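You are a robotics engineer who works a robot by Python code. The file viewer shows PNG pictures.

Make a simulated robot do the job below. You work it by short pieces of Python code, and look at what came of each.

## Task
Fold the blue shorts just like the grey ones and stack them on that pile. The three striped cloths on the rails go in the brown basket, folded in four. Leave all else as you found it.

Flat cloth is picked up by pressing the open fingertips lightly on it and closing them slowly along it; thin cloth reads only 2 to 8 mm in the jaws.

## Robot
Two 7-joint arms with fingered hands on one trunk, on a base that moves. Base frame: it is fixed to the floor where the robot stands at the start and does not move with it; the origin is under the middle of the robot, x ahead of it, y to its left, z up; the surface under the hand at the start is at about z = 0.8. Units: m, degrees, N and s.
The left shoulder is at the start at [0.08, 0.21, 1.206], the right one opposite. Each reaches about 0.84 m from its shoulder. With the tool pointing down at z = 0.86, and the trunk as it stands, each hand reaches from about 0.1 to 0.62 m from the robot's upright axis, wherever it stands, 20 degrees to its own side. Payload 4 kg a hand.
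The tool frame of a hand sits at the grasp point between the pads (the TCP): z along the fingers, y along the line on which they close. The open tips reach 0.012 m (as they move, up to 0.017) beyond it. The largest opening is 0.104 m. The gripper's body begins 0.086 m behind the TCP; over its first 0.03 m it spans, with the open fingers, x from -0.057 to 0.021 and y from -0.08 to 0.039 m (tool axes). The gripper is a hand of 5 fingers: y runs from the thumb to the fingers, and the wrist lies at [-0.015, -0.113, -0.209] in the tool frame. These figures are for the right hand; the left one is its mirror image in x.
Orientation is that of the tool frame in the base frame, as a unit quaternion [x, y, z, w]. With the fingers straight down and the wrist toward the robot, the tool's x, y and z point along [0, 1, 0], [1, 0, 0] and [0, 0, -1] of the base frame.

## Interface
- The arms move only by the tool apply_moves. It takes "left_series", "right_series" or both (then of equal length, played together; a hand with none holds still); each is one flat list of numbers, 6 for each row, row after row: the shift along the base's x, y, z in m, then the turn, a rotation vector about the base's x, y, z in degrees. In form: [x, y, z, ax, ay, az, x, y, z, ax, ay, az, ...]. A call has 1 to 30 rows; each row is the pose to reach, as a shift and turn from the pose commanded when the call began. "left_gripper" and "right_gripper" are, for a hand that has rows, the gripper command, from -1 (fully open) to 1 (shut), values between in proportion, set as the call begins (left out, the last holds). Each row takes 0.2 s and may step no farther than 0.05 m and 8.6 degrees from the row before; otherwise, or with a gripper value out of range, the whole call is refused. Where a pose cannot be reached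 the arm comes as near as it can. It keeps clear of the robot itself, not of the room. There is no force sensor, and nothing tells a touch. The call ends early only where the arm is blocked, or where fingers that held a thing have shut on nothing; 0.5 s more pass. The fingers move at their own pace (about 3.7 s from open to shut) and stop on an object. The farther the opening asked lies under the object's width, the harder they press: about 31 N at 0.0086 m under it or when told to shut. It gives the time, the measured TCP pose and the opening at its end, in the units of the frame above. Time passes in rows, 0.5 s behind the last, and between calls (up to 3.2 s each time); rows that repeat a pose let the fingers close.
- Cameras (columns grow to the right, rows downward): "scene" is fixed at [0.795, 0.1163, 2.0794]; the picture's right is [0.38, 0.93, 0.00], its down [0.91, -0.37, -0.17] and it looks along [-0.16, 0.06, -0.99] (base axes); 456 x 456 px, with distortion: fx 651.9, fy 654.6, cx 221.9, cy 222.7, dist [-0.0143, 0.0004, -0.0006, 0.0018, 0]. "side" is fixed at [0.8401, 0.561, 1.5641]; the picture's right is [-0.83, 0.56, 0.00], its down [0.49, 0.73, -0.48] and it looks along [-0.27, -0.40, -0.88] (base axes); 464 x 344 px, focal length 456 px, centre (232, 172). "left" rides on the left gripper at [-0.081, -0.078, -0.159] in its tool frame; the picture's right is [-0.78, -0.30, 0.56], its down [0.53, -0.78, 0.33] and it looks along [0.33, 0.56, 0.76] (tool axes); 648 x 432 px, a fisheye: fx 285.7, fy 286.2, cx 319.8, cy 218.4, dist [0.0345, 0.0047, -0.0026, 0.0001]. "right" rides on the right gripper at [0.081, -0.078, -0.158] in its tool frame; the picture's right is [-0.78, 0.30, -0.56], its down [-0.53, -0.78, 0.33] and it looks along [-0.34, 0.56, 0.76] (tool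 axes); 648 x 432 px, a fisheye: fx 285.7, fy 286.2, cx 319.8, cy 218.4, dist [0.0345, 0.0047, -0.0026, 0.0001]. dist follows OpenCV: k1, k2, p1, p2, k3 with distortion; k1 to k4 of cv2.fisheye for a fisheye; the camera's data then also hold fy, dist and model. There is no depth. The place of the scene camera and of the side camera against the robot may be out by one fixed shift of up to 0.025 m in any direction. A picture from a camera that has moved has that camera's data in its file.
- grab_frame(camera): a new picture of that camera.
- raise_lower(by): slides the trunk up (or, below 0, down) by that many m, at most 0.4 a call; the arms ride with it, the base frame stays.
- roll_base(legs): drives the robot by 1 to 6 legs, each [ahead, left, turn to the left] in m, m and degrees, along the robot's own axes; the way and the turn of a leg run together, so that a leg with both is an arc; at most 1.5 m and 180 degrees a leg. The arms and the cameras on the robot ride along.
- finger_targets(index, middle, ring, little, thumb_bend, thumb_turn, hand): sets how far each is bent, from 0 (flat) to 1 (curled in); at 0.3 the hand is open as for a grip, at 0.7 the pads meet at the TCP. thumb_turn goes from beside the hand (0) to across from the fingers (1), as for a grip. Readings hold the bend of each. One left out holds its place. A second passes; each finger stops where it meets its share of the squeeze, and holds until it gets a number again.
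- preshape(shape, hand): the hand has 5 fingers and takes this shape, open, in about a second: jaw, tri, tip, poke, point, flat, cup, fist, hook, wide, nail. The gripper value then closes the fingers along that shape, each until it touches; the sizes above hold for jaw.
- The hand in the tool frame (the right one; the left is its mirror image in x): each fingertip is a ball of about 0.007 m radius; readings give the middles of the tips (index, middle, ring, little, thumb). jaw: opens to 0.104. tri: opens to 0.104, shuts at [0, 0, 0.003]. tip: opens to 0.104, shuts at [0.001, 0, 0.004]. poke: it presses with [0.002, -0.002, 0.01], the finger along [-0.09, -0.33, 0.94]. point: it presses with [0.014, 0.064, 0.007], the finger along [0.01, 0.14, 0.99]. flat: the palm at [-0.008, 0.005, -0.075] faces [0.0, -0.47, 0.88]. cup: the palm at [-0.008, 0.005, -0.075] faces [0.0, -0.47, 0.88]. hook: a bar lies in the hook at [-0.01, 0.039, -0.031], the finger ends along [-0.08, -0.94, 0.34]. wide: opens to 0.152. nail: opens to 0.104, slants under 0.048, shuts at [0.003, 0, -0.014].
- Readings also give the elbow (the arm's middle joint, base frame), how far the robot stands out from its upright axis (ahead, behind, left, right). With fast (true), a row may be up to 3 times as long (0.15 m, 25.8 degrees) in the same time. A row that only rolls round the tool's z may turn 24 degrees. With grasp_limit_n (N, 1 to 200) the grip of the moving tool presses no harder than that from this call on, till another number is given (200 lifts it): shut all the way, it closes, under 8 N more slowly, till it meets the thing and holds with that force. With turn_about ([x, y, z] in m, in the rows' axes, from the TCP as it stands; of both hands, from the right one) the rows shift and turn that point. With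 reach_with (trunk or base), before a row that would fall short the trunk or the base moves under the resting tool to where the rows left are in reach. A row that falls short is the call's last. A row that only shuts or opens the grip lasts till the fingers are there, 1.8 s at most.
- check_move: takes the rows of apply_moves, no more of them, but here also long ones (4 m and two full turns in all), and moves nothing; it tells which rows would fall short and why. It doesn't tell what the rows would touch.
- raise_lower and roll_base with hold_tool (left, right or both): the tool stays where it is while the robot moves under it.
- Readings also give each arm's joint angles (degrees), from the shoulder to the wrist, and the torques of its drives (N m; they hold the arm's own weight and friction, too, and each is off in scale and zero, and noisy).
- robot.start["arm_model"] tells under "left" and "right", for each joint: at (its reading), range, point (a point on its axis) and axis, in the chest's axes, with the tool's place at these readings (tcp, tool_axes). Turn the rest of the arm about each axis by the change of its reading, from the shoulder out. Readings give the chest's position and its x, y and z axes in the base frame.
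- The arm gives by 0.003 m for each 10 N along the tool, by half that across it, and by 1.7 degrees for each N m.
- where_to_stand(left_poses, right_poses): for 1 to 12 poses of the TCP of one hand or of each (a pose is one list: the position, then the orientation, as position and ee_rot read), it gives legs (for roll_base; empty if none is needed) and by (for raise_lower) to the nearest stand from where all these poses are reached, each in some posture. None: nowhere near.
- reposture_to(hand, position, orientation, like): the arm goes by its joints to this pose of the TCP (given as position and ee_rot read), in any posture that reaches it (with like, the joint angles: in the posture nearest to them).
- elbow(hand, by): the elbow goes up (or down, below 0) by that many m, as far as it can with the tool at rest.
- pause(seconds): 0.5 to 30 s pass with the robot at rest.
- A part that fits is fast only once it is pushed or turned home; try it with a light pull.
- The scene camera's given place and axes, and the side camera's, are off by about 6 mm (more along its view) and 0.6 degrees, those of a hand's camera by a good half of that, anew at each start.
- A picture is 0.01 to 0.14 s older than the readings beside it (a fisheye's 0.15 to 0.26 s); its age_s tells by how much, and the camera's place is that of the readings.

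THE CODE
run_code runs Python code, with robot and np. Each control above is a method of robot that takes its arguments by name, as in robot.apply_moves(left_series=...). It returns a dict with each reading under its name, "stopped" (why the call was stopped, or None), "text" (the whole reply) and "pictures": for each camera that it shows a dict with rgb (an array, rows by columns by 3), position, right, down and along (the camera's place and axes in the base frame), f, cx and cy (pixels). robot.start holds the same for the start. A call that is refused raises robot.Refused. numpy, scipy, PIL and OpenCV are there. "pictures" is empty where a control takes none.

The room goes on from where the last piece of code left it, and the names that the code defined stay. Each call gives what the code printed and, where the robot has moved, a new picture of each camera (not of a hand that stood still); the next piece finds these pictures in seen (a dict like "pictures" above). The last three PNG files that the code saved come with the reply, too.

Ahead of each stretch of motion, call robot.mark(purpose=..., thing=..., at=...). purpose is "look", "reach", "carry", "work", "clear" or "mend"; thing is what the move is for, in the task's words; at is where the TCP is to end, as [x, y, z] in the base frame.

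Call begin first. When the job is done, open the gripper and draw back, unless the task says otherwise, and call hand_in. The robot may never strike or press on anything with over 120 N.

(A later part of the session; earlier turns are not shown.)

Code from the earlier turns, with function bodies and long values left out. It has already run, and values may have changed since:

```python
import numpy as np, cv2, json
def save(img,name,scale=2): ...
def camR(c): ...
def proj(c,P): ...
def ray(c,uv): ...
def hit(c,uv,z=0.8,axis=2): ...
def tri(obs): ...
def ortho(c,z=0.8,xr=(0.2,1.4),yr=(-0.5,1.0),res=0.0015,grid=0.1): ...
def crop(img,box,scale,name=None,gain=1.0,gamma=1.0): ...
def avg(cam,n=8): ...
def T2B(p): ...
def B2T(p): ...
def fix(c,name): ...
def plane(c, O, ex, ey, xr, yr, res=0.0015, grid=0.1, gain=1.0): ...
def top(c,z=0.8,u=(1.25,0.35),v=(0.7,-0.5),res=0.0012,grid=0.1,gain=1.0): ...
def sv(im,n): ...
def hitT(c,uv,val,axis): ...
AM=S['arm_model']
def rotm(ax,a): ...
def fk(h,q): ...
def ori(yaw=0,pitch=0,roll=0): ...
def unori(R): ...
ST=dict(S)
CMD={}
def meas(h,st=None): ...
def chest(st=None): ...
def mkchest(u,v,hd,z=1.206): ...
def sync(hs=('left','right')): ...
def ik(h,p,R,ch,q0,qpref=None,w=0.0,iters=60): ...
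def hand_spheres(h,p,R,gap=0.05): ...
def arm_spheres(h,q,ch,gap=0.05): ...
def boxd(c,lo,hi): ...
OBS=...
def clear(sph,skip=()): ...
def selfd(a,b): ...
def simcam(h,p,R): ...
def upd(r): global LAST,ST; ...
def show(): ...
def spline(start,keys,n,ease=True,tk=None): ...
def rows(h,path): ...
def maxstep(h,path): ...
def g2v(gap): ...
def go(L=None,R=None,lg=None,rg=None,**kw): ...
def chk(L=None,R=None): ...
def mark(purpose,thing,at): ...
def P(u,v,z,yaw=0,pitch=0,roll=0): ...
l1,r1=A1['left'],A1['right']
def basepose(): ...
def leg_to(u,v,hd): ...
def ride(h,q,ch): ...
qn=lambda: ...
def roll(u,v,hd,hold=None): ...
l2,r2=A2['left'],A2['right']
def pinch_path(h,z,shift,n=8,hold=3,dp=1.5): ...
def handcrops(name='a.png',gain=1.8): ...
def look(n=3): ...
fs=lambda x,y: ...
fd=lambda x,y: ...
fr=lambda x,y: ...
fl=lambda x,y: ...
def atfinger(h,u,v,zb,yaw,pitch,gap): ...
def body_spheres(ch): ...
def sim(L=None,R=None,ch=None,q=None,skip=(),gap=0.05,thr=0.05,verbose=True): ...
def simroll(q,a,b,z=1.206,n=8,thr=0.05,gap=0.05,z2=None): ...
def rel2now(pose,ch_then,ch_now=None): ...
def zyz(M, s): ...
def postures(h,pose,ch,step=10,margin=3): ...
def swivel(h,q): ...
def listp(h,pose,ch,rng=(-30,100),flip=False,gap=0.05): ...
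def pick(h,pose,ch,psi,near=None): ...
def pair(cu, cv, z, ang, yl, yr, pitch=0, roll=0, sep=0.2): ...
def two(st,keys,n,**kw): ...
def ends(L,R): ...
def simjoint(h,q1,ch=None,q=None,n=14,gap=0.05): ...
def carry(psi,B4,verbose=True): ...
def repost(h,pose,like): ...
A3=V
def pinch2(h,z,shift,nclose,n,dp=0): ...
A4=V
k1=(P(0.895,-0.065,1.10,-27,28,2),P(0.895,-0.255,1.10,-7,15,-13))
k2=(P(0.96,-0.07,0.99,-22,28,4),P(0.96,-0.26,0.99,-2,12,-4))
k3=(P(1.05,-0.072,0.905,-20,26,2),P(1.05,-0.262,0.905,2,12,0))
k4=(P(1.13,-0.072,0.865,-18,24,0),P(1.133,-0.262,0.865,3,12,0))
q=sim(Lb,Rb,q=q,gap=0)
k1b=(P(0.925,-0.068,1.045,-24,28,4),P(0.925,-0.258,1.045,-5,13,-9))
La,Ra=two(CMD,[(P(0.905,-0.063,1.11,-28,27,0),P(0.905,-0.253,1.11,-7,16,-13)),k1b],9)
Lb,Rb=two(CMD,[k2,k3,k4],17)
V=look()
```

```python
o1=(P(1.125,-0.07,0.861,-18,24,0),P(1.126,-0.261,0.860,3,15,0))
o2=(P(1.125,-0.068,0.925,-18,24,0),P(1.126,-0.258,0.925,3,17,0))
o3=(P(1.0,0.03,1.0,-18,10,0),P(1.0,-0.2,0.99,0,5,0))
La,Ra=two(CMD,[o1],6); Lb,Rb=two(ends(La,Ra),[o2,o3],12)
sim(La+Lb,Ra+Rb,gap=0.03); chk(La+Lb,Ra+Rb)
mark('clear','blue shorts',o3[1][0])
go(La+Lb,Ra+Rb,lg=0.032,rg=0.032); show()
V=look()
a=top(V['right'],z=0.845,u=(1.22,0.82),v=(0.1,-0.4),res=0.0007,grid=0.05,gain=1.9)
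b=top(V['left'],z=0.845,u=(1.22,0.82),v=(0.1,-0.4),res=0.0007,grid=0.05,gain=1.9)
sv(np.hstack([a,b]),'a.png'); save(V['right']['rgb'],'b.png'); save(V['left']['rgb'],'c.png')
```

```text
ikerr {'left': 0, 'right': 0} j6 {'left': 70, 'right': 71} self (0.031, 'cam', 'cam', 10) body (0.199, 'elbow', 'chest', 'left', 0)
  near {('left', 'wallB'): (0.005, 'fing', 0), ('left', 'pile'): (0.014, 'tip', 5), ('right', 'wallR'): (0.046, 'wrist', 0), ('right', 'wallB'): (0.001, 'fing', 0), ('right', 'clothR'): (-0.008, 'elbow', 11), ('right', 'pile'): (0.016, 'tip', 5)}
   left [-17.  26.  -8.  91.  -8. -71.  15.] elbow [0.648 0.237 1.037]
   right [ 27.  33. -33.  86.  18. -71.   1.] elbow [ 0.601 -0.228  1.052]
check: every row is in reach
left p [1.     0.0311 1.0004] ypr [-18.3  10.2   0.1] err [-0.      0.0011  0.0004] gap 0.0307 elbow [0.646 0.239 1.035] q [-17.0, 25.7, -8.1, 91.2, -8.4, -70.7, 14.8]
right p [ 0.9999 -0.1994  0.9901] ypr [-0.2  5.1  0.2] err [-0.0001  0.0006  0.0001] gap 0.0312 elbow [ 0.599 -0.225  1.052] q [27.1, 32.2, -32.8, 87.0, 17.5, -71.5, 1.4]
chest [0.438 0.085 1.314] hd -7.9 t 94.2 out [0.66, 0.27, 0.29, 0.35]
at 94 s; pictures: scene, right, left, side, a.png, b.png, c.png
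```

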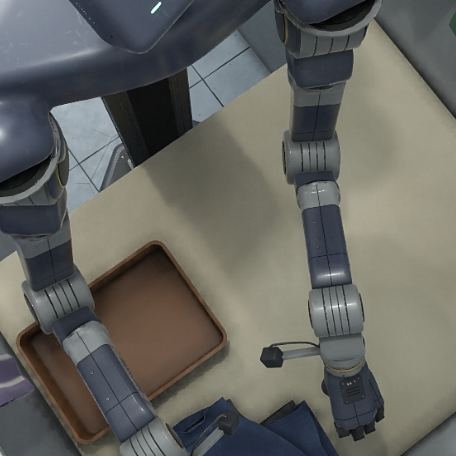

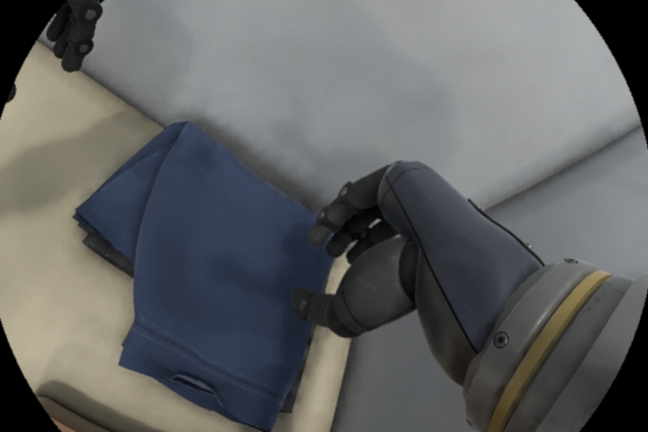

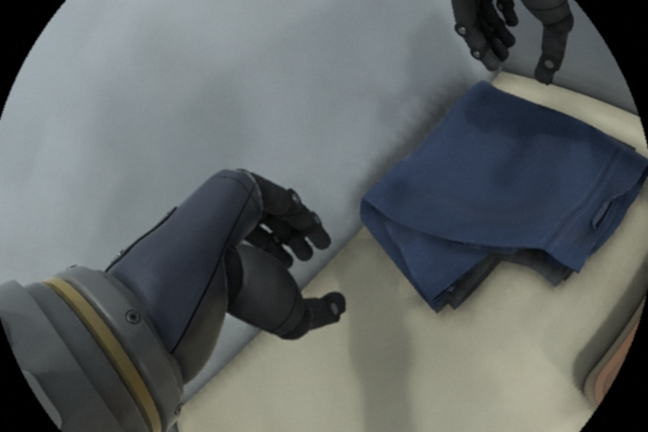

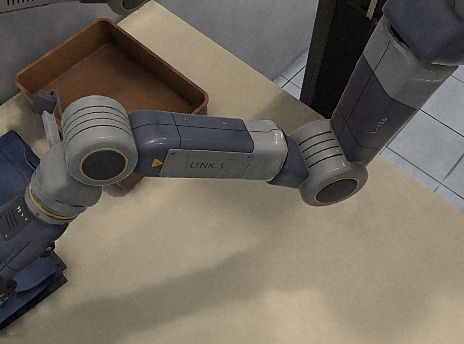

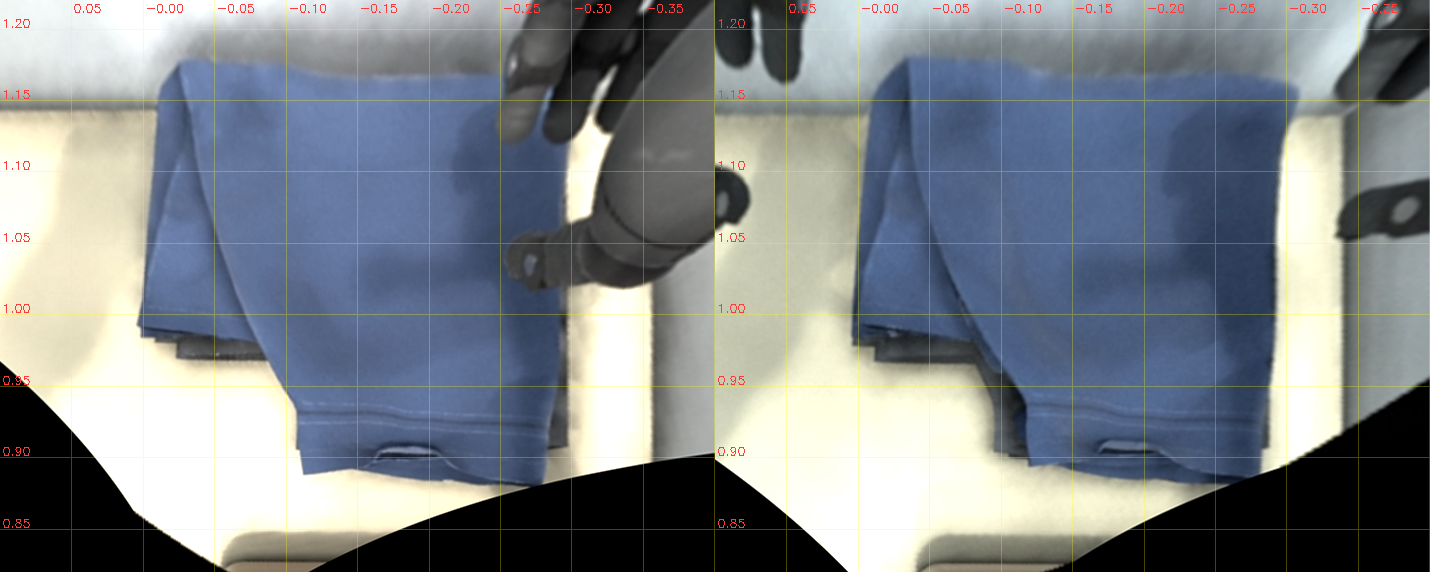

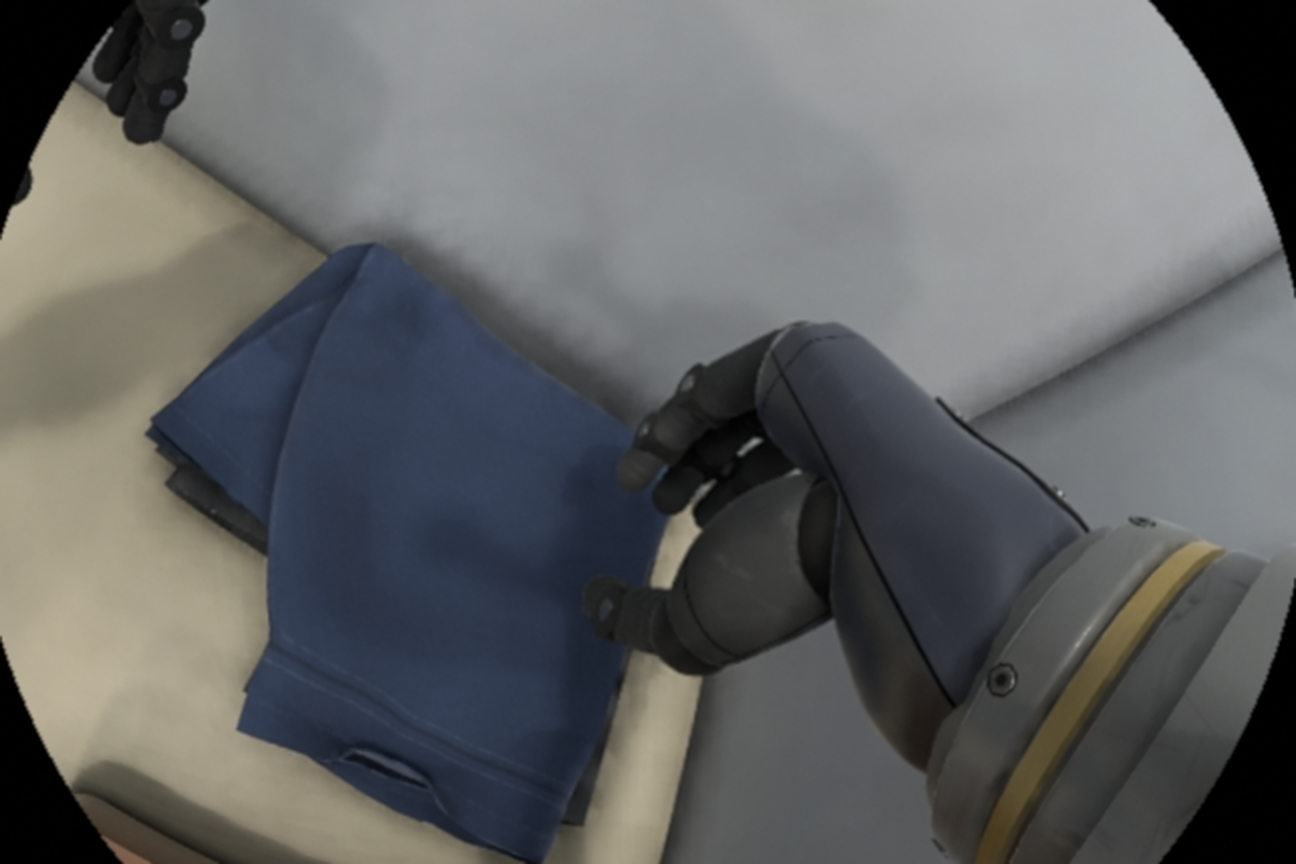

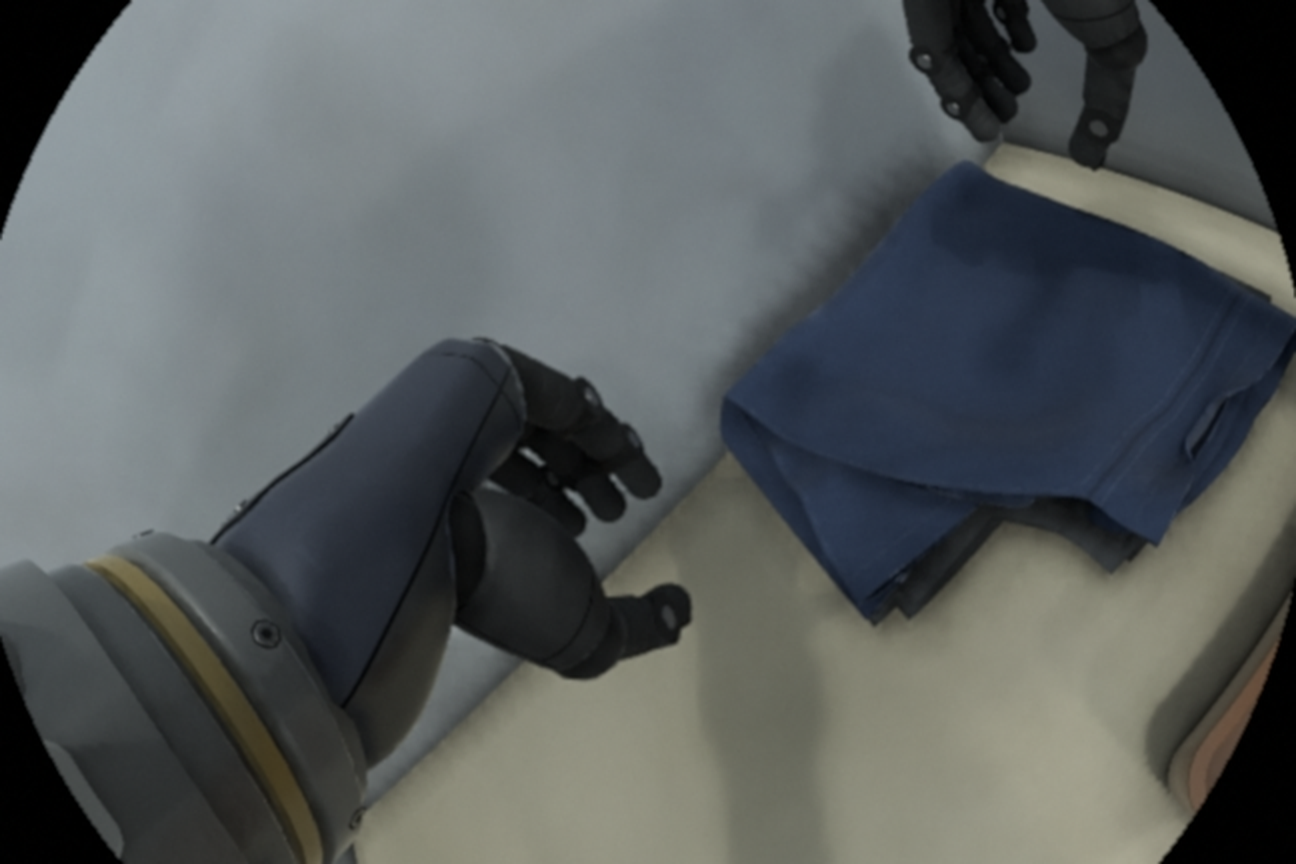

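```python
A5=V; OBS['pile']=([0.88,-0.31,0.8],[1.18,0.0,0.86])
a=plane(A4['left'],[0,0.525,0],[1,0,0],[0,0,1],(0.2,1.0),(1.35,1.0),0.0007,0.05,gain=1.4)
b=plane(A3['left'],[0,0.525,0],[1,0,0],[0,0,1],(0.2,1.0),(1.35,1.0),0.0007,0.05,gain=1.4)
sv(np.vstack([a,b]),'a.png')
crop(A4['left']['rgb'],(0,0,220,290),4,'b.png',1.5)
# rail ends
print('left rail end',B2T(tri([(l1,(307/2,251/2)),(l2,(432/5,200/5))])[0]))
print('green far top',B2T(tri([(l1,(279/2,259/2)),(l2,(232/5,256/5))])[0]))
print('purple far top',hitT(r1,(1108/2,241/2),0.705,0),hitT(r1,(1108/2,241/2),-0.322,1))
print('right rail end',B2T(tri([(r1,(864/2,151/2)),({**simcam('right',*P(0.8825,-0.2401,1.1596,-8.1,21.7,-14.6))},(512,176))])[0]))
```

```text
left rail end [0.94009167 0.53201028 1.31855935]
green far top [0.8947726  0.52784216 1.32373667]
purple far top [ 0.705      -0.31757869  1.32805686] [ 0.70749707 -0.322       1.33060046]
right rail end [ 0.94410062 -0.33136348  1.32328792]
at 94 s; pictures: a.png, b.png
```

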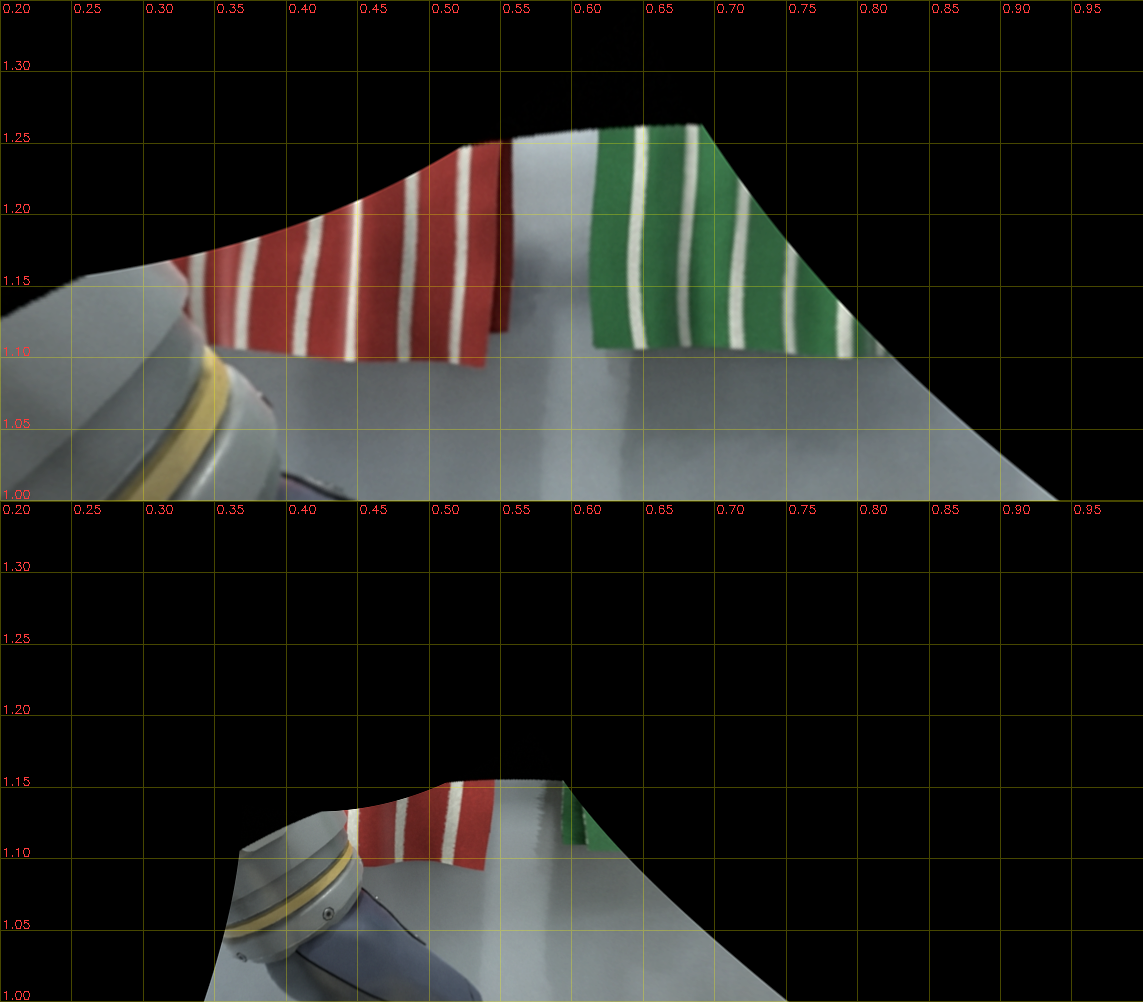

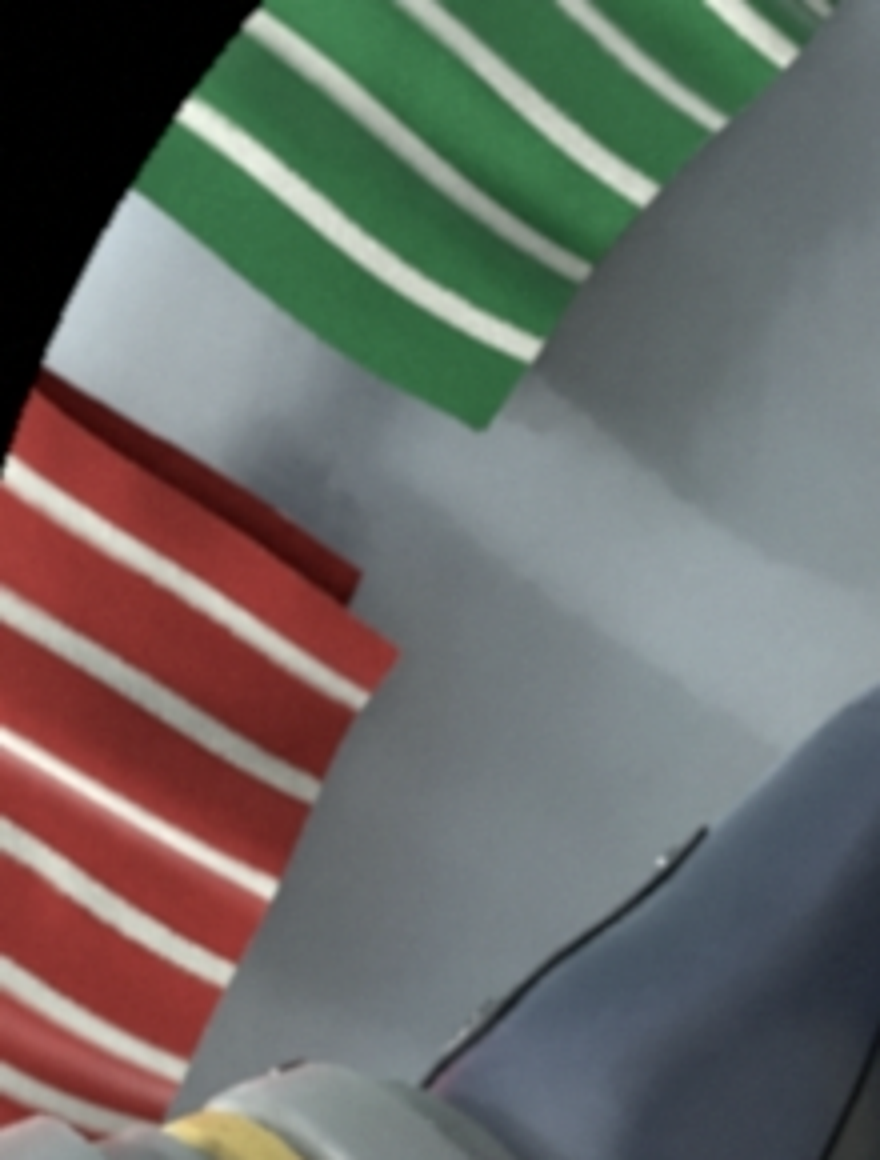

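```python
def best(h,pose,ch,rng=(-10,50),skip=()):
    out=None
    for psi,q in postures(h,pose,ch):
        if not rng[0]<=psi<=rng[1] or q[5]>0 or q[1]<-30: continue
        sp=arm_spheres(h,q,ch,0.02); c=clear([s for s in sp if s[0] in('elbow','upper','fore','shoulder')],skip); m=min(v[0] for v in c.values())
        b=selfd([s for s in sp if s[0] not in('shoulder','upper')],body_spheres(ch))[0]
        lim=np.array(AM[h]['range']); jm=np.min(np.minimum(q-lim[:,0],lim[:,1]-q))
        sc_=min(m/0.05,b/0.05,jm/20)
        if out is None or sc_>out[0]: out=(round(float(sc_),2),psi,np.round(q).astype(int).tolist(),m,b)
    return out
def ridge(uc,v,z,side,pitch,toe=5,sep=0.22):
    ang=90*side; return pair(uc,v,z,ang,-toe,toe,pitch,0,sep)
res=[]
for ub in(0.12,0.2,0.28):
  for vb in(0.14,0.2):
    for hd in(-35,-50,-65):
      for zt_ in(1.38,1.45):
        c=mkchest(ub,vb,hd,zt_); r=[]
        for pp in(ridge(0.567,-0.331,1.325,-1,30),ridge(0.58,-0.18,1.43,-1,40)):
            for h,p in zip(('left','right'),pp): r.append(best(h,p,c))
        if all(r): res.append((min(x[0] for x in r),ub,vb,hd,zt_,r))
res.sort(key=lambda x:-x[0])
for x in res[:6]: print(x[:5]); [print('    ',y) for y in x[5]]
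```

```text
(1.14, 0.12, 0.2, -65, 1.45)
     (2.77, 40, [41, 68, -44, 58, 81, -54, -38], 0.211, 0.256)
     (1.87, -10, [-51, 59, 12, 62, -65, -78, 49], 0.172, 0.14)
     (2.28, 30, [61, 64, -34, 82, 88, -69, -33], 0.233, 0.264)
     (1.14, -10, [-71, 65, 11, 67, -85, -89, 48], 0.316, 0.057)
(1.09, 0.12, 0.2, -50, 1.45)
     (1.77, 50, [18, 78, -52, 38, 95, -48, -47], 0.189, 0.231)
     (1.61, -10, [-40, 51, 13, 79, -65, -83, 42], 0.164, 0.176)
     (2.65, 40, [43, 71, -42, 71, 94, -59, -36], 0.189, 0.256)
     (1.09, -10, [-62, 60, 12, 80, -89, -93, 41], 0.29, 0.093)
(1.05, 0.2, 0.2, -50, 1.45)
     (2.83, 20, [7, 62, -23, 58, 56, -58, -32], 0.189, 0.228)
     (1.51, -10, [-39, 42, 15, 98, -62, -85, 32], 0.16, 0.172)
     (2.89, 40, [43, 66, -44, 89, 82, -57, -20], 0.189, 0.256)
     (1.05, -10, [-65, 52, 13, 100, -91, -94, 30], 0.268, 0.064)
(1.03, 0.12, 0.2, -50, 1.38)
     (1.66, 50, [17, 86, -50, 35, 93, -53, -42], 0.165, 0.223)
     (1.39, -10, [-39, 61, 11, 78, -66, -87, 35], 0.156, 0.164)
     (2.33, 30, [35, 77, -29, 66, 86, -68, -31], 0.165, 0.247)
     (1.03, -10, [-61, 71, 10, 75, -90, -94, 35], 0.274, 0.074)
(0.98, 0.2, 0.2, -50, 1.38)
     (2.55, 20, [6, 71, -21, 57, 55, -64, -28], 0.165, 0.221)
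     (1.22, -10, [-37, 53, 12, 97, -63, -91, 24], 0.15, 0.161)
     (2.41, 40, [40, 76, -39, 85, 84, -62, -15], 0.165, 0.252)
     (0.98, -10, [-64, 64, 10, 95, -93, -95, 22], 0.25, 0.049)
(0.95, 0.2, 0.2, -35, 1.38)
     (1.5, -10, [-22, 81, 10, 32, 35, -62, -46], 0.115, 0.165)
     (1.01, -10, [-24, 49, 13, 110, -63, -95, 16], 0.143, 0.153)
     (2.3, 30, [12, 76, -30, 70, 76, -65, -23], 0.115, 0.225)
     (0.95, -10, [-55, 62, 10, 106, -99, -96, 14], 0.222, 0.063)
at 94 s; pictures: none, as the robot has not moved
```

```python
def dirv(a): return np.array([np.cos(np.radians(a)),np.sin(np.radians(a))])
def sidepair(c,z,ang,pitch=0,sep=0.175,yl=-20,yr=4,rl=-8,rr=2):
    d=dirv(ang+90)*sep/2
    return P(c[0]+d[0],c[1]+d[1],z,ang+yl,pitch,rl),P(c[0]-d[0],c[1]-d[1],z,ang+yr,pitch,rr)
def rp(c,z,ang,pitch,toe=5,sep=0.22): return pair(c[0],c[1],z,ang,-toe,toe,pitch,0,sep)
def sw(q): return {h:round(swivel(h,q[h])) for h in q}
def table_and_basket(q,st,chB,C,A,A2,skip=('clothR',)):
    C=np.array(C)
    k=[rp(C-0.112*dirv(A),1.05,A,15),rp(C,0.925,A,8),rp(C+0.1*dirv(A),0.822,A,0)]
    L,R=two(st,k,18); print('lay'); q=sim(L,R,chB,q,skip,gap=0); print('  ',sw(q))
    Am=(A+A2)/2
    k=[rp(C+0.1*dirv(A),0.88,A,0),pair(*(C+0.13*dirv(Am)),0.9,Am,-12,5,0,0,0.2),sidepair(C+0.125*dirv(A2),0.87,A2),sidepair(C+0.125*dirv(A2),0.813,A2,-3)]
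    L,R=two(ends(L,R),k,20); print('regrip'); q=sim(L,R,chB,q,skip,gap=0.03); print('  ',sw(q))
    k=[sidepair(C+0.06*dirv(A2),0.98,A2*0.9,10),sidepair(C*0.7+0.3*np.array([0.8,-0.18]),1.14,A2*0.5,22),sidepair([0.78,-0.178],1.16,0,25,rr=-8,rl=-16)]
    L,R=two(ends(L,R),k,20); print('carry'); q=sim(L,R,chB,q,skip,gap=0); print('  ',sw(q))
    k=[sidepair([0.78,-0.178],1.08,0,22),sidepair([0.635,-0.178],0.95,0,5),sidepair([0.76,-0.178],0.83,0,5)]
    L,R=two(ends(L,R),k,20); print('basket'); q=sim(L,R,chB,q,skip+('basket',),gap=0); print('  ',sw(q))
    return q,ends(L,R)
BP=(0.18,0.2,-52); ZP_=1.43; chP=mkchest(*BP,ZP_); ch=chest(); chup=(np.array([ch[0][0],ch[0][1],ZP_]),ch[1])
prep=ridge(0.567,-0.27,1.385,-1,30)
tg=[rel2now(p,chP,ch) for p in prep]; print([(p[0].round(3),unori(p[1]).round()) for p in tg])
L,R=two(CMD,[tg],14); q=sim(L,R); print(sw(q))
_,st=simroll(q,(0.438,0.085,-7.9),BP,z=ZP_)
L,R=two(st,[ridge(0.567,-0.331,1.325,-1,30)],8); print('pinch'); q=sim(L,R,chP,q,('railR','clothR'),gap=0.03)
L,R=two(ends(L,R),[ridge(0.567,-0.30,1.38,-1,32),ridge(0.58,-0.18,1.42,-1,38)],12); print('pull'); q=sim(L,R,chP,q,('railR','clothR'),gap=0); print(sw(q))
BB=(0.25,0.08,-12); chB=mkchest(*BB,1.31)
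_,st=simroll(q,BP,BB,z=ZP_,z2=1.31)
q,st=table_and_basket(q,st,chB,(0.66,0.17),-55,35)
```

```text
[(array([1.122, 0.093, 1.267]), array([-51.,  30.,  -0.])), (array([ 0.964, -0.06 ,  1.268]), array([-41.,  30.,  -0.]))]
ikerr {'left': 0, 'right': 0} j6 {'left': 81, 'right': 112} self (0.02, 'cam', 'cam', 7) body (0.151, 'fore', 'chest', 'right', 13)
  near {('right', 'clothR'): (0.023, 'elbow', 0), ('left', 'wallB'): (0.001, 'fing', 13)}
   left [  3.  65.   3.  70.  42. -82. -34.] elbow [0.806 0.259 1.169]
   right [ -23.   58.  -22.   94.  -48. -113.   38.] elbow [ 0.723 -0.077  1.138]
{'left': -3, 'right': 19}
roll near {('left', 'wallB'): (0.035, 'fing', 1)} {'left': (array([ 0.677, -0.27 ,  1.385]), array([-95.,  30.,   0.])), 'right': (array([ 0.457, -0.27 ,  1.385]), array([-85.,  30.,   0.]))}
pinch
ikerr {'left': 0, 'right': 0} j6 {'left': 81, 'right': 112} self (0.029, 'cam', 'cam', 0) body (0.153, 'fore', 'chest', 'right', 0)
  near {('left', 'wallR'): (0.029, 'fing', 7), ('right', 'wallR'): (0.029, 'fing', 7)}
   left [ -1.  64.   3.  57.  42. -69. -41.] elbow [0.55 0.06 1.28]
   right [ -16.   49.  -20.   92.  -44. -100.   43.] elbow [ 0.231 -0.121  1.219]
pull
ikerr {'left': 0, 'right': 0} j6 {'left': 90, 'right': 112} self (0.029, 'cam', 'cam', 0) body (0.075, 'wrist', 'chest', 'right', 11)
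  near {('left', 'wallR'): (0.038, 'fing', 0), ('right', 'wallR'): (0.038, 'fing', 0)}
   left [ 10.  59.  10.  86.  51. -91. -34.] elbow [0.575 0.099 1.262]
   right [ -44.   58.  -17.   93.  -71. -112.   34.] elbow [ 0.302 -0.031  1.254]
{'left': -9, 'right': 14}
roll near {} {'left': (array([0.885, 0.117, 1.3  ]), array([-55.,  38.,   0.])), 'right': (array([ 0.716, -0.025,  1.3  ]), array([-45.,  38.,   0.]))}
lay
ikerr {'left': 0, 'right': 0.0532} j6 {'left': 112, 'right': 112} self (-0.084, 'shoulder', 'wrist', 5) body (-0.016, 'fore', 'chest', 'right', 5)
  near {('left', 'railL'): (-0.018, 'wrist', 7), ('left', 'clothL'): (-0.029, 'wrist', 7), ('right', 'basket'): (0.001, 'fing', 17)}
   left [ 36.  26. -41.  65.  47. -62. -56.] elbow [0.471 0.327 1.034]
   right [-89.  19.  47.  74. -51. -84.  85.] elbow [ 0.287 -0.056  1.022]
   {'left': 20, 'right': -18}
regrip
ikerr {'left': 0, 'right': 0} j6 {'left': 70, 'right': 91} self (-0.006, 'cam', 'cam', 7) body (0.055, 'elbow', 'col', 'left', 15)
  near {('right', 'basket'): (-0.003, 'fing', 0)}
   left [ 58.  -9. -26.  95.   7. -54.  -5.] elbow [0.319 0.229 1.017]
   right [-43.  56.  34.  13. -12. -36. -27.] elbow [ 0.482 -0.012  1.128]
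   {'left': -6, 'right': -31}
carry
ikerr {'left': 0.0123, 'right': 0} j6 {'left': 98, 'right': 90} self (0.021, 'cam', 'cam', 0) body (-0.013, 'elbow', 'col', 'left', 6)
  near {('right', 'railR'): (-0.017, 'wrist', 19)}
   left [  6.  46. -48. 102.   7. -74.  47.] elbow [0.577 0.262 1.094]
   right [-26.  46.  47. 106.   0. -84. -45.] elbow [ 0.48  -0.077  1.093]
   {'left': 32, 'right': -32}
basket
ikerr {'left': 0, 'right': 0} j6 {'left': 79, 'right': 86} self (0.029, 'cam', 'cam', 11) body (0.115, 'elbow', 'col', 'right', 12)
  near {('right', 'railR'): (-0.03, 'wrist', 2), ('right', 'wallR'): (0.031, 'wrist', 5)}
   left [  2.  30. -59.  65.  -2. -48.  56.] elbow [0.513 0.261 1.047]
   right [-26.  29.  62.  68.  10. -58. -57.] elbow [ 0.411 -0.092  1.043]
   {'left': 33, 'right': -32}
at 94 s; pictures: none, as the robot has not moved
```

```python
def keyposes(C,A):
    C=np.array(C); A2=A-90
    return [rp(C+0.112*dirv(A),1.05,A,18),rp(C-0.1*dirv(A),0.822,A,8),sidepair(C+0.125*dirv(A2),0.813,A2,-3),sidepair(C+0.05*dirv(A2),1.08,A2+15,15),
            sidepair([0.78,-0.178],1.09,0,28,rr=-6,rl=-14),sidepair([0.635,-0.178],0.95,0,5),sidepair([0.76,-0.178],0.83,0,5)]
res=[]
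import itertools,time
t0=time.time()
for ub,vb,hd,zt_,C,A in itertools.product((0.2,0.27),(0.06,0.13),(-8,-18),(1.33,),((0.68,0.18),(0.70,0.24)),(35,50)):
    c=mkchest(ub,vb,hd,zt_); r=[]
    for pp in keyposes(C,A):
        for h,p in zip(('left','right'),pp):
            b=best(h,p,c,(-10,40),('clothR',)); r.append(b)
            if b is None: break
        if r[-1] is None: break
    if all(r): res.append((min(x[0] for x in r),ub,vb,hd,zt_,C,A,r))
    else: print('fail',ub,vb,hd,C,A,len(r)-1,end='; ')
res.sort(key=lambda x:-x[0]); print(time.time()-t0)
for x in res[:3]: print(x[:7]); [print('    ',y) for y in x[7]]
print([x[:7] for x in res])
```

```text
fail 0.2 0.06 -8 (0.68, 0.18) 35 4; fail 0.2 0.06 -8 (0.68, 0.18) 50 4; fail 0.2 0.06 -8 (0.7, 0.24) 35 2; fail 0.2 0.06 -8 (0.7, 0.24) 50 1; fail 0.2 0.06 -18 (0.68, 0.18) 35 2; fail 0.2 0.06 -18 (0.7, 0.24) 35 2; fail 0.2 0.06 -18 (0.7, 0.24) 50 1; fail 0.2 0.13 -8 (0.68, 0.18) 35 4; fail 0.2 0.13 -8 (0.68, 0.18) 50 4; fail 0.2 0.13 -8 (0.7, 0.24) 35 4; fail 0.2 0.13 -8 (0.7, 0.24) 50 4; fail 0.2 0.13 -18 (0.7, 0.24) 35 2; fail 0.2 0.13 -18 (0.7, 0.24) 50 1; fail 0.27 0.06 -8 (0.68, 0.18) 35 2; fail 0.27 0.06 -8 (0.7, 0.24) 35 2; fail 0.27 0.06 -18 (0.68, 0.18) 35 2; fail 0.27 0.06 -18 (0.7, 0.24) 35 2; fail 0.27 0.06 -18 (0.7, 0.24) 50 2; fail 0.27 0.13 -8 (0.7, 0.24) 35 2; fail 0.27 0.13 -18 (0.7, 0.24) 35 2; 6.621127367019653
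(0.97, 0.2, 0.13, -18, 1.33, (0.68, 0.18), 50)
     (1.11, -10, [80, -9, -80, 125, -54, -86, 45], 0.13, 0.073)
     (1.35, -10, [-35, 64, 11, 29, 33, -55, -56], 0.14, 0.166)
     (0.97, -10, [-10, -11, -34, 90, -49, -96, 109], 0.107, 0.095)
     (2.32, 40, [9, 37, -59, 50, 73, -43, -61], 0.116, 0.24)
     (1.35, -10, [11, 43, 12, 29, 28, -64, -71], 0.13, 0.235)
     (2.1, -10, [-47, 34, 15, 44, -39, -59, 67], 0.14, 0.17)
     (1.27, 10, [47, 27, -22, 101, 53, -90, -32], 0.083, 0.244)
     (1.62, -10, [-65, 32, 19, 94, -45, -83, 37], 0.14, 0.124)
     (2.6, -10, [-39, 31, 19, 87, -15, -50, 18], 0.13, 0.175)
     (1.68, -10, [-4, 35, 17, 82, 23, -59, -39], 0.084, 0.224)
     (2.31, 0, [-41, 19, 0, 87, -21, -69, 42], 0.13, 0.147)
     (1.9, 0, [16, 19, 0, 88, 27, -75, -37], 0.095, 0.198)
     (2.2, -10, [-34, 33, 15, 46, -21, -36, 30], 0.13, 0.192)
     (1.73, -10, [3, 39, 13, 36, 25, -44, -50], 0.09, 0.229)
(0.8, 0.27, 0.06, -8, 1.33, (0.7, 0.24), 50)
     (0.84, -10, [68, -12, -46, 130, -32, -71, 23], 0.179, 0.052)
     (1.5, -10, [-43, 55, 12, 46, 20, -53, -36], 0.075, 0.167)
     (0.98, 0, [-51, -29, 0, 103, -43, -88, 112], 0.049, 0.133)
     (1.5, -10, [-49, 16, 28, 67, 28, -50, -55], 0.075, 0.124)
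     (1.61, 40, [34, 45, -50, 34, 72, -63, -71], 0.088, 0.254)
     (1.5, -10, [-58, 32, 16, 47, -43, -70, 84], 0.075, 0.141)
     (0.8, 10, [52, 30, -20, 96, 62, -99, -43], 0.049, 0.252)
     (1.08, -10, [-76, 36, 17, 88, -58, -93, 53], 0.075, 0.098)
     (2.27, 40, [18, 39, -72, 102, -5, -60, 60], 0.138, 0.197)
     (1.5, -10, [-15, 16, 35, 111, 20, -66, -34], 0.075, 0.16)
     (2.19, 0, [-52, 8, 1, 100, -21, -71, 42], 0.17, 0.123)
     (1.5, 0, [27, -5, 1, 114, 28, -77, -38], 0.075, 0.081)
     (3.1, 40, [5, 32, -71, 64, -2, -45, 63], 0.157, 0.236)
     (1.5, -10, [-11, 13, 34, 74, 22, -53, -44], 0.075, 0.153)
(0.75, 0.27, 0.13, -8, 1.33, (0.7, 0.24), 50)
     (0.85, -10, [47, -12, -48, 130, -48, -80, 39], 0.109, 0.049)
     (2.79, 0, [-31, 48, 0, 58, 30, -59, -36], 0.145, 0.192)
     (0.94, -10, [-37, -18, -17, 96, -48, -94, 110], 0.047, 0.108)
     (2.1, 40, [35, 28, -83, 72, 55, -37, -38], 0.105, 0.252)
     (1.76, 10, [15, 38, -14, 37, 44, -66, -68], 0.096, 0.24)
     (2.32, -10, [-55, 23, 20, 60, -40, -69, 75], 0.145, 0.128)
     (0.75, 0, [27, 25, 0, 103, 50, -100, -40], 0.047, 0.229)
     (1.14, -10, [-74, 28, 21, 102, -54, -92, 45], 0.145, 0.097)
     (2.18, -10, [-57, 29, 20, 90, -22, -52, 25], 0.109, 0.135)
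     (1.96, -10, [5, 21, 27, 104, 30, -70, -43], 0.098, 0.2)
     (2.18, 0, [-58, 19, 0, 87, -25, -71, 48], 0.109, 0.125)
     (1.78, 20, [-71, -17, 99, 105, 43, -73, -35], 0.089, 0.151)
     (2.18, -10, [-50, 30, 16, 49, -26, -39, 38], 0.109, 0.152)
     (2.12, -10, [9, 19, 24, 66, 27, -57, -55], 0.106, 0.194)
[(0.97, 0.2, 0.13, -18, 1.33, (0.68, 0.18), 50), (0.8, 0.27, 0.06, -8, 1.33, (0.7, 0.24), 50), (0.75, 0.27, 0.13, -8, 1.33, (0.7, 0.24), 50), (0.68, 0.27, 0.06, -8, 1.33, (0.68, 0.18), 50), (0.62, 0.27, 0.13, -8, 1.33, (0.68, 0.18), 50), (0.56, 0.2, 0.13, -18, 1.33, (0.68, 0.18), 35), (0.56, 0.27, 0.13, -18, 1.33, (0.7, 0.24), 50), (0.53, 0.2, 0.06, -18, 1.33, (0.68, 0.18), 50), (0.45, 0.27, 0.13, -18, 1.33, (0.68, 0.18), 50), (0.4, 0.27, 0.06, -18, 1.33, (0.68, 0.18), 50), (0.34, 0.27, 0.13, -8, 1.33, (0.68, 0.18), 35), (0.1, 0.27, 0.13, -18, 1.33, (0.68, 0.18), 35)]
at 94 s; pictures: none, as the robot has not moved
```

```python
def cycle(q,Bfrom,zfrom,BL,BS,C,A,zt_=1.29,skip=('clothR',),sepR=0.22):
    C=np.array(C); A2=A-90; chF=mkchest(*Bfrom,zfrom); chL=mkchest(*BL,zt_); chS=mkchest(*BS,zt_)
    st={h:ride(h,q[h],chF) for h in q}
    _,st=simroll(q,Bfrom,BL,z=zfrom); _,st=simroll(q,BL,BL,z=zfrom,z2=zt_,n=2)
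    k=[rp(C+0.12*dirv(A),1.10,A,20),rp(C+0.112*dirv(A),1.04,A,18),rp(C,0.925,A,12),rp(C-0.1*dirv(A),0.822,A,10)]
    L,R=two(st,k,24); print('lay'); q=sim(L,R,chL,q,skip,gap=0); print('  ',sw(q))
    pre=[rel2now(p,chS,chL) for p in sidepair(C+0.09*dirv(A2),0.92,A2)]; print([(p[0].round(2),unori(p[1]).round()) for p in pre])
    k=[rp(C-0.11*dirv(A),0.89,A,10),pre]
    L,R=two(ends(L,R),k,14); print('regrip'); q=sim(L,R,chL,q,skip,gap=0.03); print('  ',sw(q))
    _,st=simroll(q,BL,BS,z=zt_)
    L,R=two(st,[sidepair(C+0.125*dirv(A2),0.813,A2,-3)],6); print('down'); q=sim(L,R,chS,q,skip,gap=0.03)
    k=[sidepair(C+0.06*dirv(A2),0.98,A2*0.9,10),sidepair(C*0.7+0.3*np.array([0.8,-0.18]),1.12,A2*0.5,22),sidepair([0.78,-0.165],1.13,0,35,rr=-12,rl=-20)]
    L,R=two(ends(L,R),k,20); print('carry'); q=sim(L,R,chS,q,skip,gap=0); print('  ',sw(q))
    k=[sidepair([0.78,-0.178],1.07,0,32,rr=-8,rl=-16),sidepair([0.635,-0.178],0.95,0,8),sidepair([0.76,-0.178],0.83,0,5)]
    L,R=two(ends(L,R),k,20); print('basket'); q=sim(L,R,chS,q,skip+('basket',),gap=0); print('  ',sw(q))
    return q,ends(L,R)
OBS['railR']=([0.2,-0.4,1.29],[0.95,-0.323,1.328]); OBS['railL']=([0.2,0.524,1.29],[0.95,0.6,1.328]); OBS['wallR']=([-2,-1,0],[2,-0.396,3])
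BP=(0.18,0.2,-52); ZP_=1.45; chP=mkchest(*BP,ZP_); ch=chest()
prep=ridge(0.567,-0.235,1.385,-1,40)
tg=[rel2now(p,chP,ch) for p in prep]; print([(p[0].round(3),unori(p[1]).round()) for p in tg])
L,R=two(CMD,[tg],14); q=sim(L,R); print(sw(q))
_,st=simroll(q,(0.438,0.085,-7.9),BP,z=ZP_)
L,R=two(st,[ridge(0.567,-0.30,1.37,-1,36),ridge(0.567,-0.331,1.325,-1,35)],8); print('pinch'); q=sim(L,R,chP,q,('railR','clothR'),gap=0.03)
L,R=two(ends(L,R),[ridge(0.567,-0.30,1.375,-1,36),ridge(0.59,-0.19,1.41,-1,42)],12); print('pull'); q=sim(L,R,chP,q,('railR','clothR'),gap=0); print(sw(q))
mid=[rel2now(p,mkchest(0,0,0,ZP_),chP) for p in rp([0.58,-0.03],1.33,0,30)]; print([(p[0].round(3),unori(p[1]).round()) for p in mid])
L,R=two(ends(L,R),[mid],10); print('mid'); q=sim(L,R,chP,q,('clothR',),gap=0); print(sw(q))
q,st=cycle(q,BP,ZP_,(0.25,0.03,30),(0.23,0.16,-20),(0.70,0.21),55)
```

```text
[(array([1.098, 0.118, 1.248]), array([-51.,  40.,  -0.])), (array([ 0.94 , -0.035,  1.248]), array([-41.,  40.,  -0.]))]
ikerr {'left': 0, 'right': 0} j6 {'left': 76, 'right': 112} self (0.023, 'cam', 'cam', 7) body (0.117, 'wrist', 'chest', 'right', 13)
  near {('right', 'clothR'): (0.025, 'elbow', 0), ('left', 'wallB'): (0.031, 'tip', 13)}
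   left [  7.  52.   4.  82.  52. -77. -38.] elbow [0.768 0.278 1.114]
   right [ -23.   50.  -34.   98.  -56. -113.   45.] elbow [ 0.701 -0.088  1.109]
{'left': -4, 'right': 26}
roll near {} {'left': (array([ 0.677, -0.235,  1.385]), array([-95.,  40.,   0.])), 'right': (array([ 0.457, -0.235,  1.385]), array([-85.,  40.,   0.]))}
pinch
ikerr {'left': 0, 'right': 0} j6 {'left': 75, 'right': 111} self (0.03, 'cam', 'cam', 4) body (0.124, 'wrist', 'chest', 'right', 0)
  near {('left', 'wallR'): (0.035, 'tip', 7), ('right', 'wallR'): (0.035, 'tip', 7)}
   left [  1.  58.   1.  59.  48. -63. -45.] elbow [0.545 0.077 1.276]
   right [-13.  44. -28.  93. -47. -97.  49.] elbow [ 0.207 -0.123  1.222]
pull
ikerr {'left': 0, 'right': 0} j6 {'left': 82, 'right': 112} self (0.03, 'cam', 'cam', 0) body (0.087, 'wrist', 'chest', 'right', 11)
  near {('left', 'wallR'): (0.045, 'fing', 0), ('right', 'wallR'): (0.045, 'fing', 0)}
   left [ 12.  53.   8.  84.  56. -83. -39.] elbow [0.567 0.12  1.256]
   right [ -36.   53.  -27.   92.  -66. -113.   43.] elbow [ 0.28  -0.064  1.257]
{'left': -6, 'right': 22}
[(array([ 0.6  , -0.208,  1.33 ]), array([-57.,  30.,   0.])), (array([ 0.427, -0.343,  1.33 ]), array([-47.,  30.,  -0.]))]
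mid
ikerr {'left': 0, 'right': 0} j6 {'left': 81, 'right': 111} self (0.019, 'cam', 'cam', 4) body (0.089, 'wrist', 'chest', 'right', 0)
  near {('right', 'railR'): (-0.014, 'tip', 9), ('right', 'wallR'): (0.006, 'fing', 9)}
   left [-11.  36.  -8. 109. -10. -80.  11.] elbow [0.468 0.123 1.198]
   right [ -2.  35.  -7. 112.  -1. -80.   5.] elbow [ 0.16  -0.113  1.194]
{'left': 5, 'right': 4}
roll near {('right', 'wallR'): (0.027, 'fing', 1), ('right', 'railR'): (0.005, 'tip', 1), ('right', 'clothR'): (-0.005, 'tip', 1)} {'left': (array([0.712, 0.389, 1.33 ]), array([25., 30., -0.])), 'right': (array([0.822, 0.199, 1.33 ]), array([35., 30., -0.]))}
roll near {} {'left': (array([0.712, 0.389, 1.17 ]), array([25., 30., -0.])), 'right': (array([0.822, 0.199, 1.17 ]), array([35., 30., -0.]))}
lay
ikerr {'left': 0, 'right': 0} j6 {'left': 94, 'right': 79} self (0.021, 'cam', 'cam', 18) body (0.083, 'elbow', 'col', 'right', 23)
  near {('right', 'basket'): (0.035, 'palm', 23)}
   left [-40.   1. -26.  89. -46. -86.  87.] elbow [0.201 0.261 0.99 ]
   right [ 19.  -5.   1.  94.  40. -61. -61.] elbow [ 0.376 -0.123  0.993]
   {'left': 1, 'right': 0}
[(array([0.58, 0.53, 0.92]), array([-5., -0., -8.])), (array([0.62, 0.36, 0.92]), array([19., -0.,  2.]))]
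regrip
ikerr {'left': 0, 'right': 0} j6 {'left': 96, 'right': 87} self (0.021, 'cam', 'cam', 11) body (0.077, 'elbow', 'col', 'right', 5)
  near {('right', 'basket'): (0.042, 'thumb', 0), ('left', 'clothL'): (-0.071, 'wrist', 11), ('left', 'wallL'): (-0.049, 'wrist', 13)}
   left [  9.  32.  21.  75.  25. -93. -56.] elbow [0.33  0.335 1.028]
   right [-27.  36. -32.  73. -15. -88.  66.] elbow [0.52  0.016 1.037]
   {'left': -12, 'right': 19}
roll near {('left', 'wallL'): (-0.038, 'wrist', 1), ('left', 'clothL'): (-0.08, 'wrist', 3)} {'left': (array([0.824, 0.23 , 0.92 ]), array([-55.,   0.,  -8.])), 'right': (array([0.724, 0.087, 0.92 ]), array([-31.,   0.,   2.]))}
down
ikerr {'left': 0, 'right': 0} j6 {'left': 91, 'right': 86} self (0.02, 'cam', 'cam', 3) body (0.209, 'elbow', 'chest', 'right', 5)
  near {('right', 'basket'): (0.036, 'fing', 5)}
   left [  9.  36.  20.  50.  22. -74. -63.] elbow [0.531 0.293 1.036]
   right [-27.  37. -31.  51. -13. -68.  70.] elbow [ 0.397 -0.056  1.039]
carry
ikerr {'left': 0, 'right': 0} j6 {'left': 103, 'right': 96} self (0.021, 'cam', 'cam', 0) body (0.121, 'wrist', 'chest', 'right', 9)
  near {('right', 'basket'): (0.047, 'fing', 0), ('right', 'railR'): (0.039, 'wrist', 19)}
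   left [-36.  30.  12.  98. -13. -54.  21.] elbow [0.446 0.216 1.022]
   right [ 25.  37. -24.  94.  28. -55. -18.] elbow [ 0.343 -0.189  1.04 ]
   {'left': -6, 'right': 15}
basket
ikerr {'left': 0, 'right': 0} j6 {'left': 73, 'right': 76} self (0.029, 'cam', 'cam', 18) body (0.13, 'elbow', 'col', 'left', 11)
  near {('right', 'railR'): (0.039, 'wrist', 0), ('right', 'wallR'): (0.037, 'wrist', 10)}
   left [-38.  31.  15.  56. -23. -46.  35.] elbow [0.442 0.211 1.023]
   right [ 23.  38. -28.  48.  43. -48. -37.] elbow [ 0.351 -0.189  1.044]
   {'left': -9, 'right': 19}
at 94 s; pictures: none, as the robot has not moved
```

```python
prep=(P(0.68,-0.24,1.375,-92,40),P(0.462,-0.245,1.375,-76,40))
mark('reach','purple striped cloth',prep[1][0])
upd(robot.raise_lower(by=ZP_-chest()[0][2])); sync()
tg=[rel2now(p,chP) for p in prep]
L,R=two(CMD,[tg],12); print(maxstep('left',L),maxstep('right',R)); q=sim(L,R); chk(L,R); _=simroll(q,(0.438,0.085,-7.9),BP,z=ZP_)
```

```text
(np.float64(0.0358), np.float64(5.5)) (np.float64(0.0394), np.float64(6.1))
ikerr {'left': 0, 'right': 0} j6 {'left': 73, 'right': 110} self (0.032, 'cam', 'cam', 5) body (0.114, 'wrist', 'chest', 'right', 11)
  near {('right', 'clothR'): (0.008, 'elbow', 0), ('left', 'wallB'): (0.026, 'tip', 11)}
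   left [  7.  50.   3.  83.  50. -73. -37.] elbow [0.761 0.278 1.243]
   right [ -10.   50.  -46.  105.  -42. -110.   49.] elbow [ 0.709 -0.14   1.248]
check: every row is in reach
roll near {} {'left': (array([ 0.68 , -0.24 ,  1.375]), array([-92.,  40.,   0.])), 'right': (array([ 0.462, -0.245,  1.375]), array([-76.,  40.,   0.]))}
at 96 s; pictures: scene, right, left, side
```

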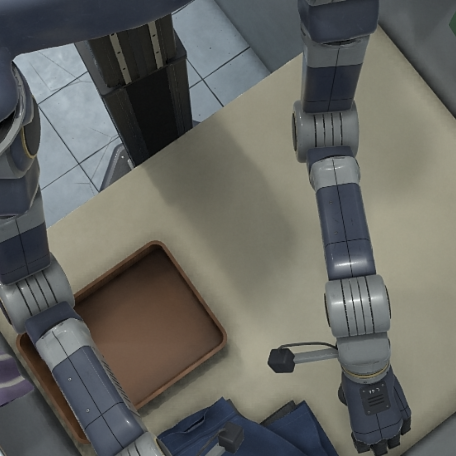

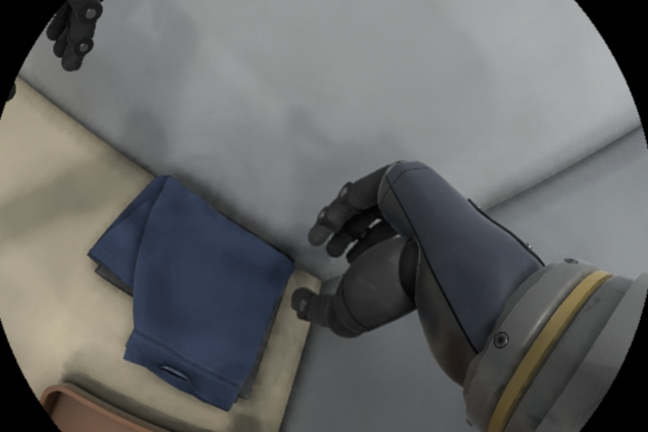

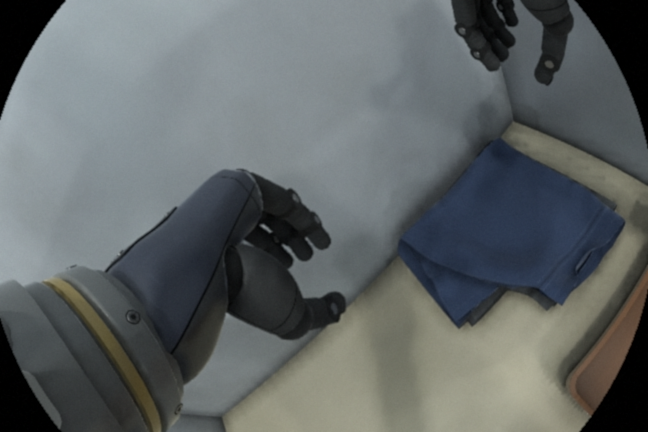

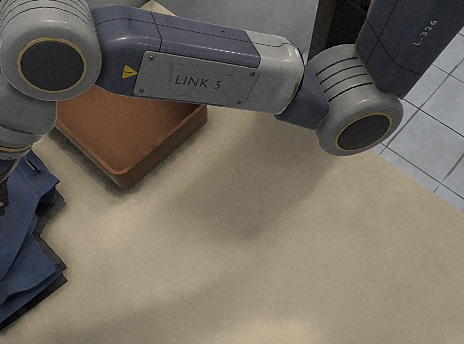

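```python
go(L,R,lg=0.036,rg=0.036)
roll(*BP); show(); print(basepose()); print(sw(qn()))
V=look(); save(V['left']['rgb'],'a.png'); save(V['right']['rgb'],'b.png')
```

```text
left p [ 0.6774 -0.2323  1.3737] ypr [-90.7  39.6  -0.6] err [0. 0. 0.] gap 0.0348 elbow [0.538 0.12  1.242] q [6.9, 49.9, 3.1, 83.9, 48.9, -73.6, -35.6]
right p [ 0.4598 -0.2412  1.3753] ypr [-75.   39.9  -0.4] err [0. 0. 0.] gap 0.0355 elbow [ 0.217 -0.132  1.238] q [-13.4, 47.9, -40.8, 105.3, -45.6, -107.9, 45.3]
chest [0.173 0.201 1.451] hd -51.2 t 103.2 out [0.7, 0.27, 0.33, 0.29]
(np.float64(0.17147212163078746), np.float64(0.2004853149321327), -51.2)
{'left': -2, 'right': 29}
at 103 s; pictures: scene, right, left, side, a.png, b.png
```

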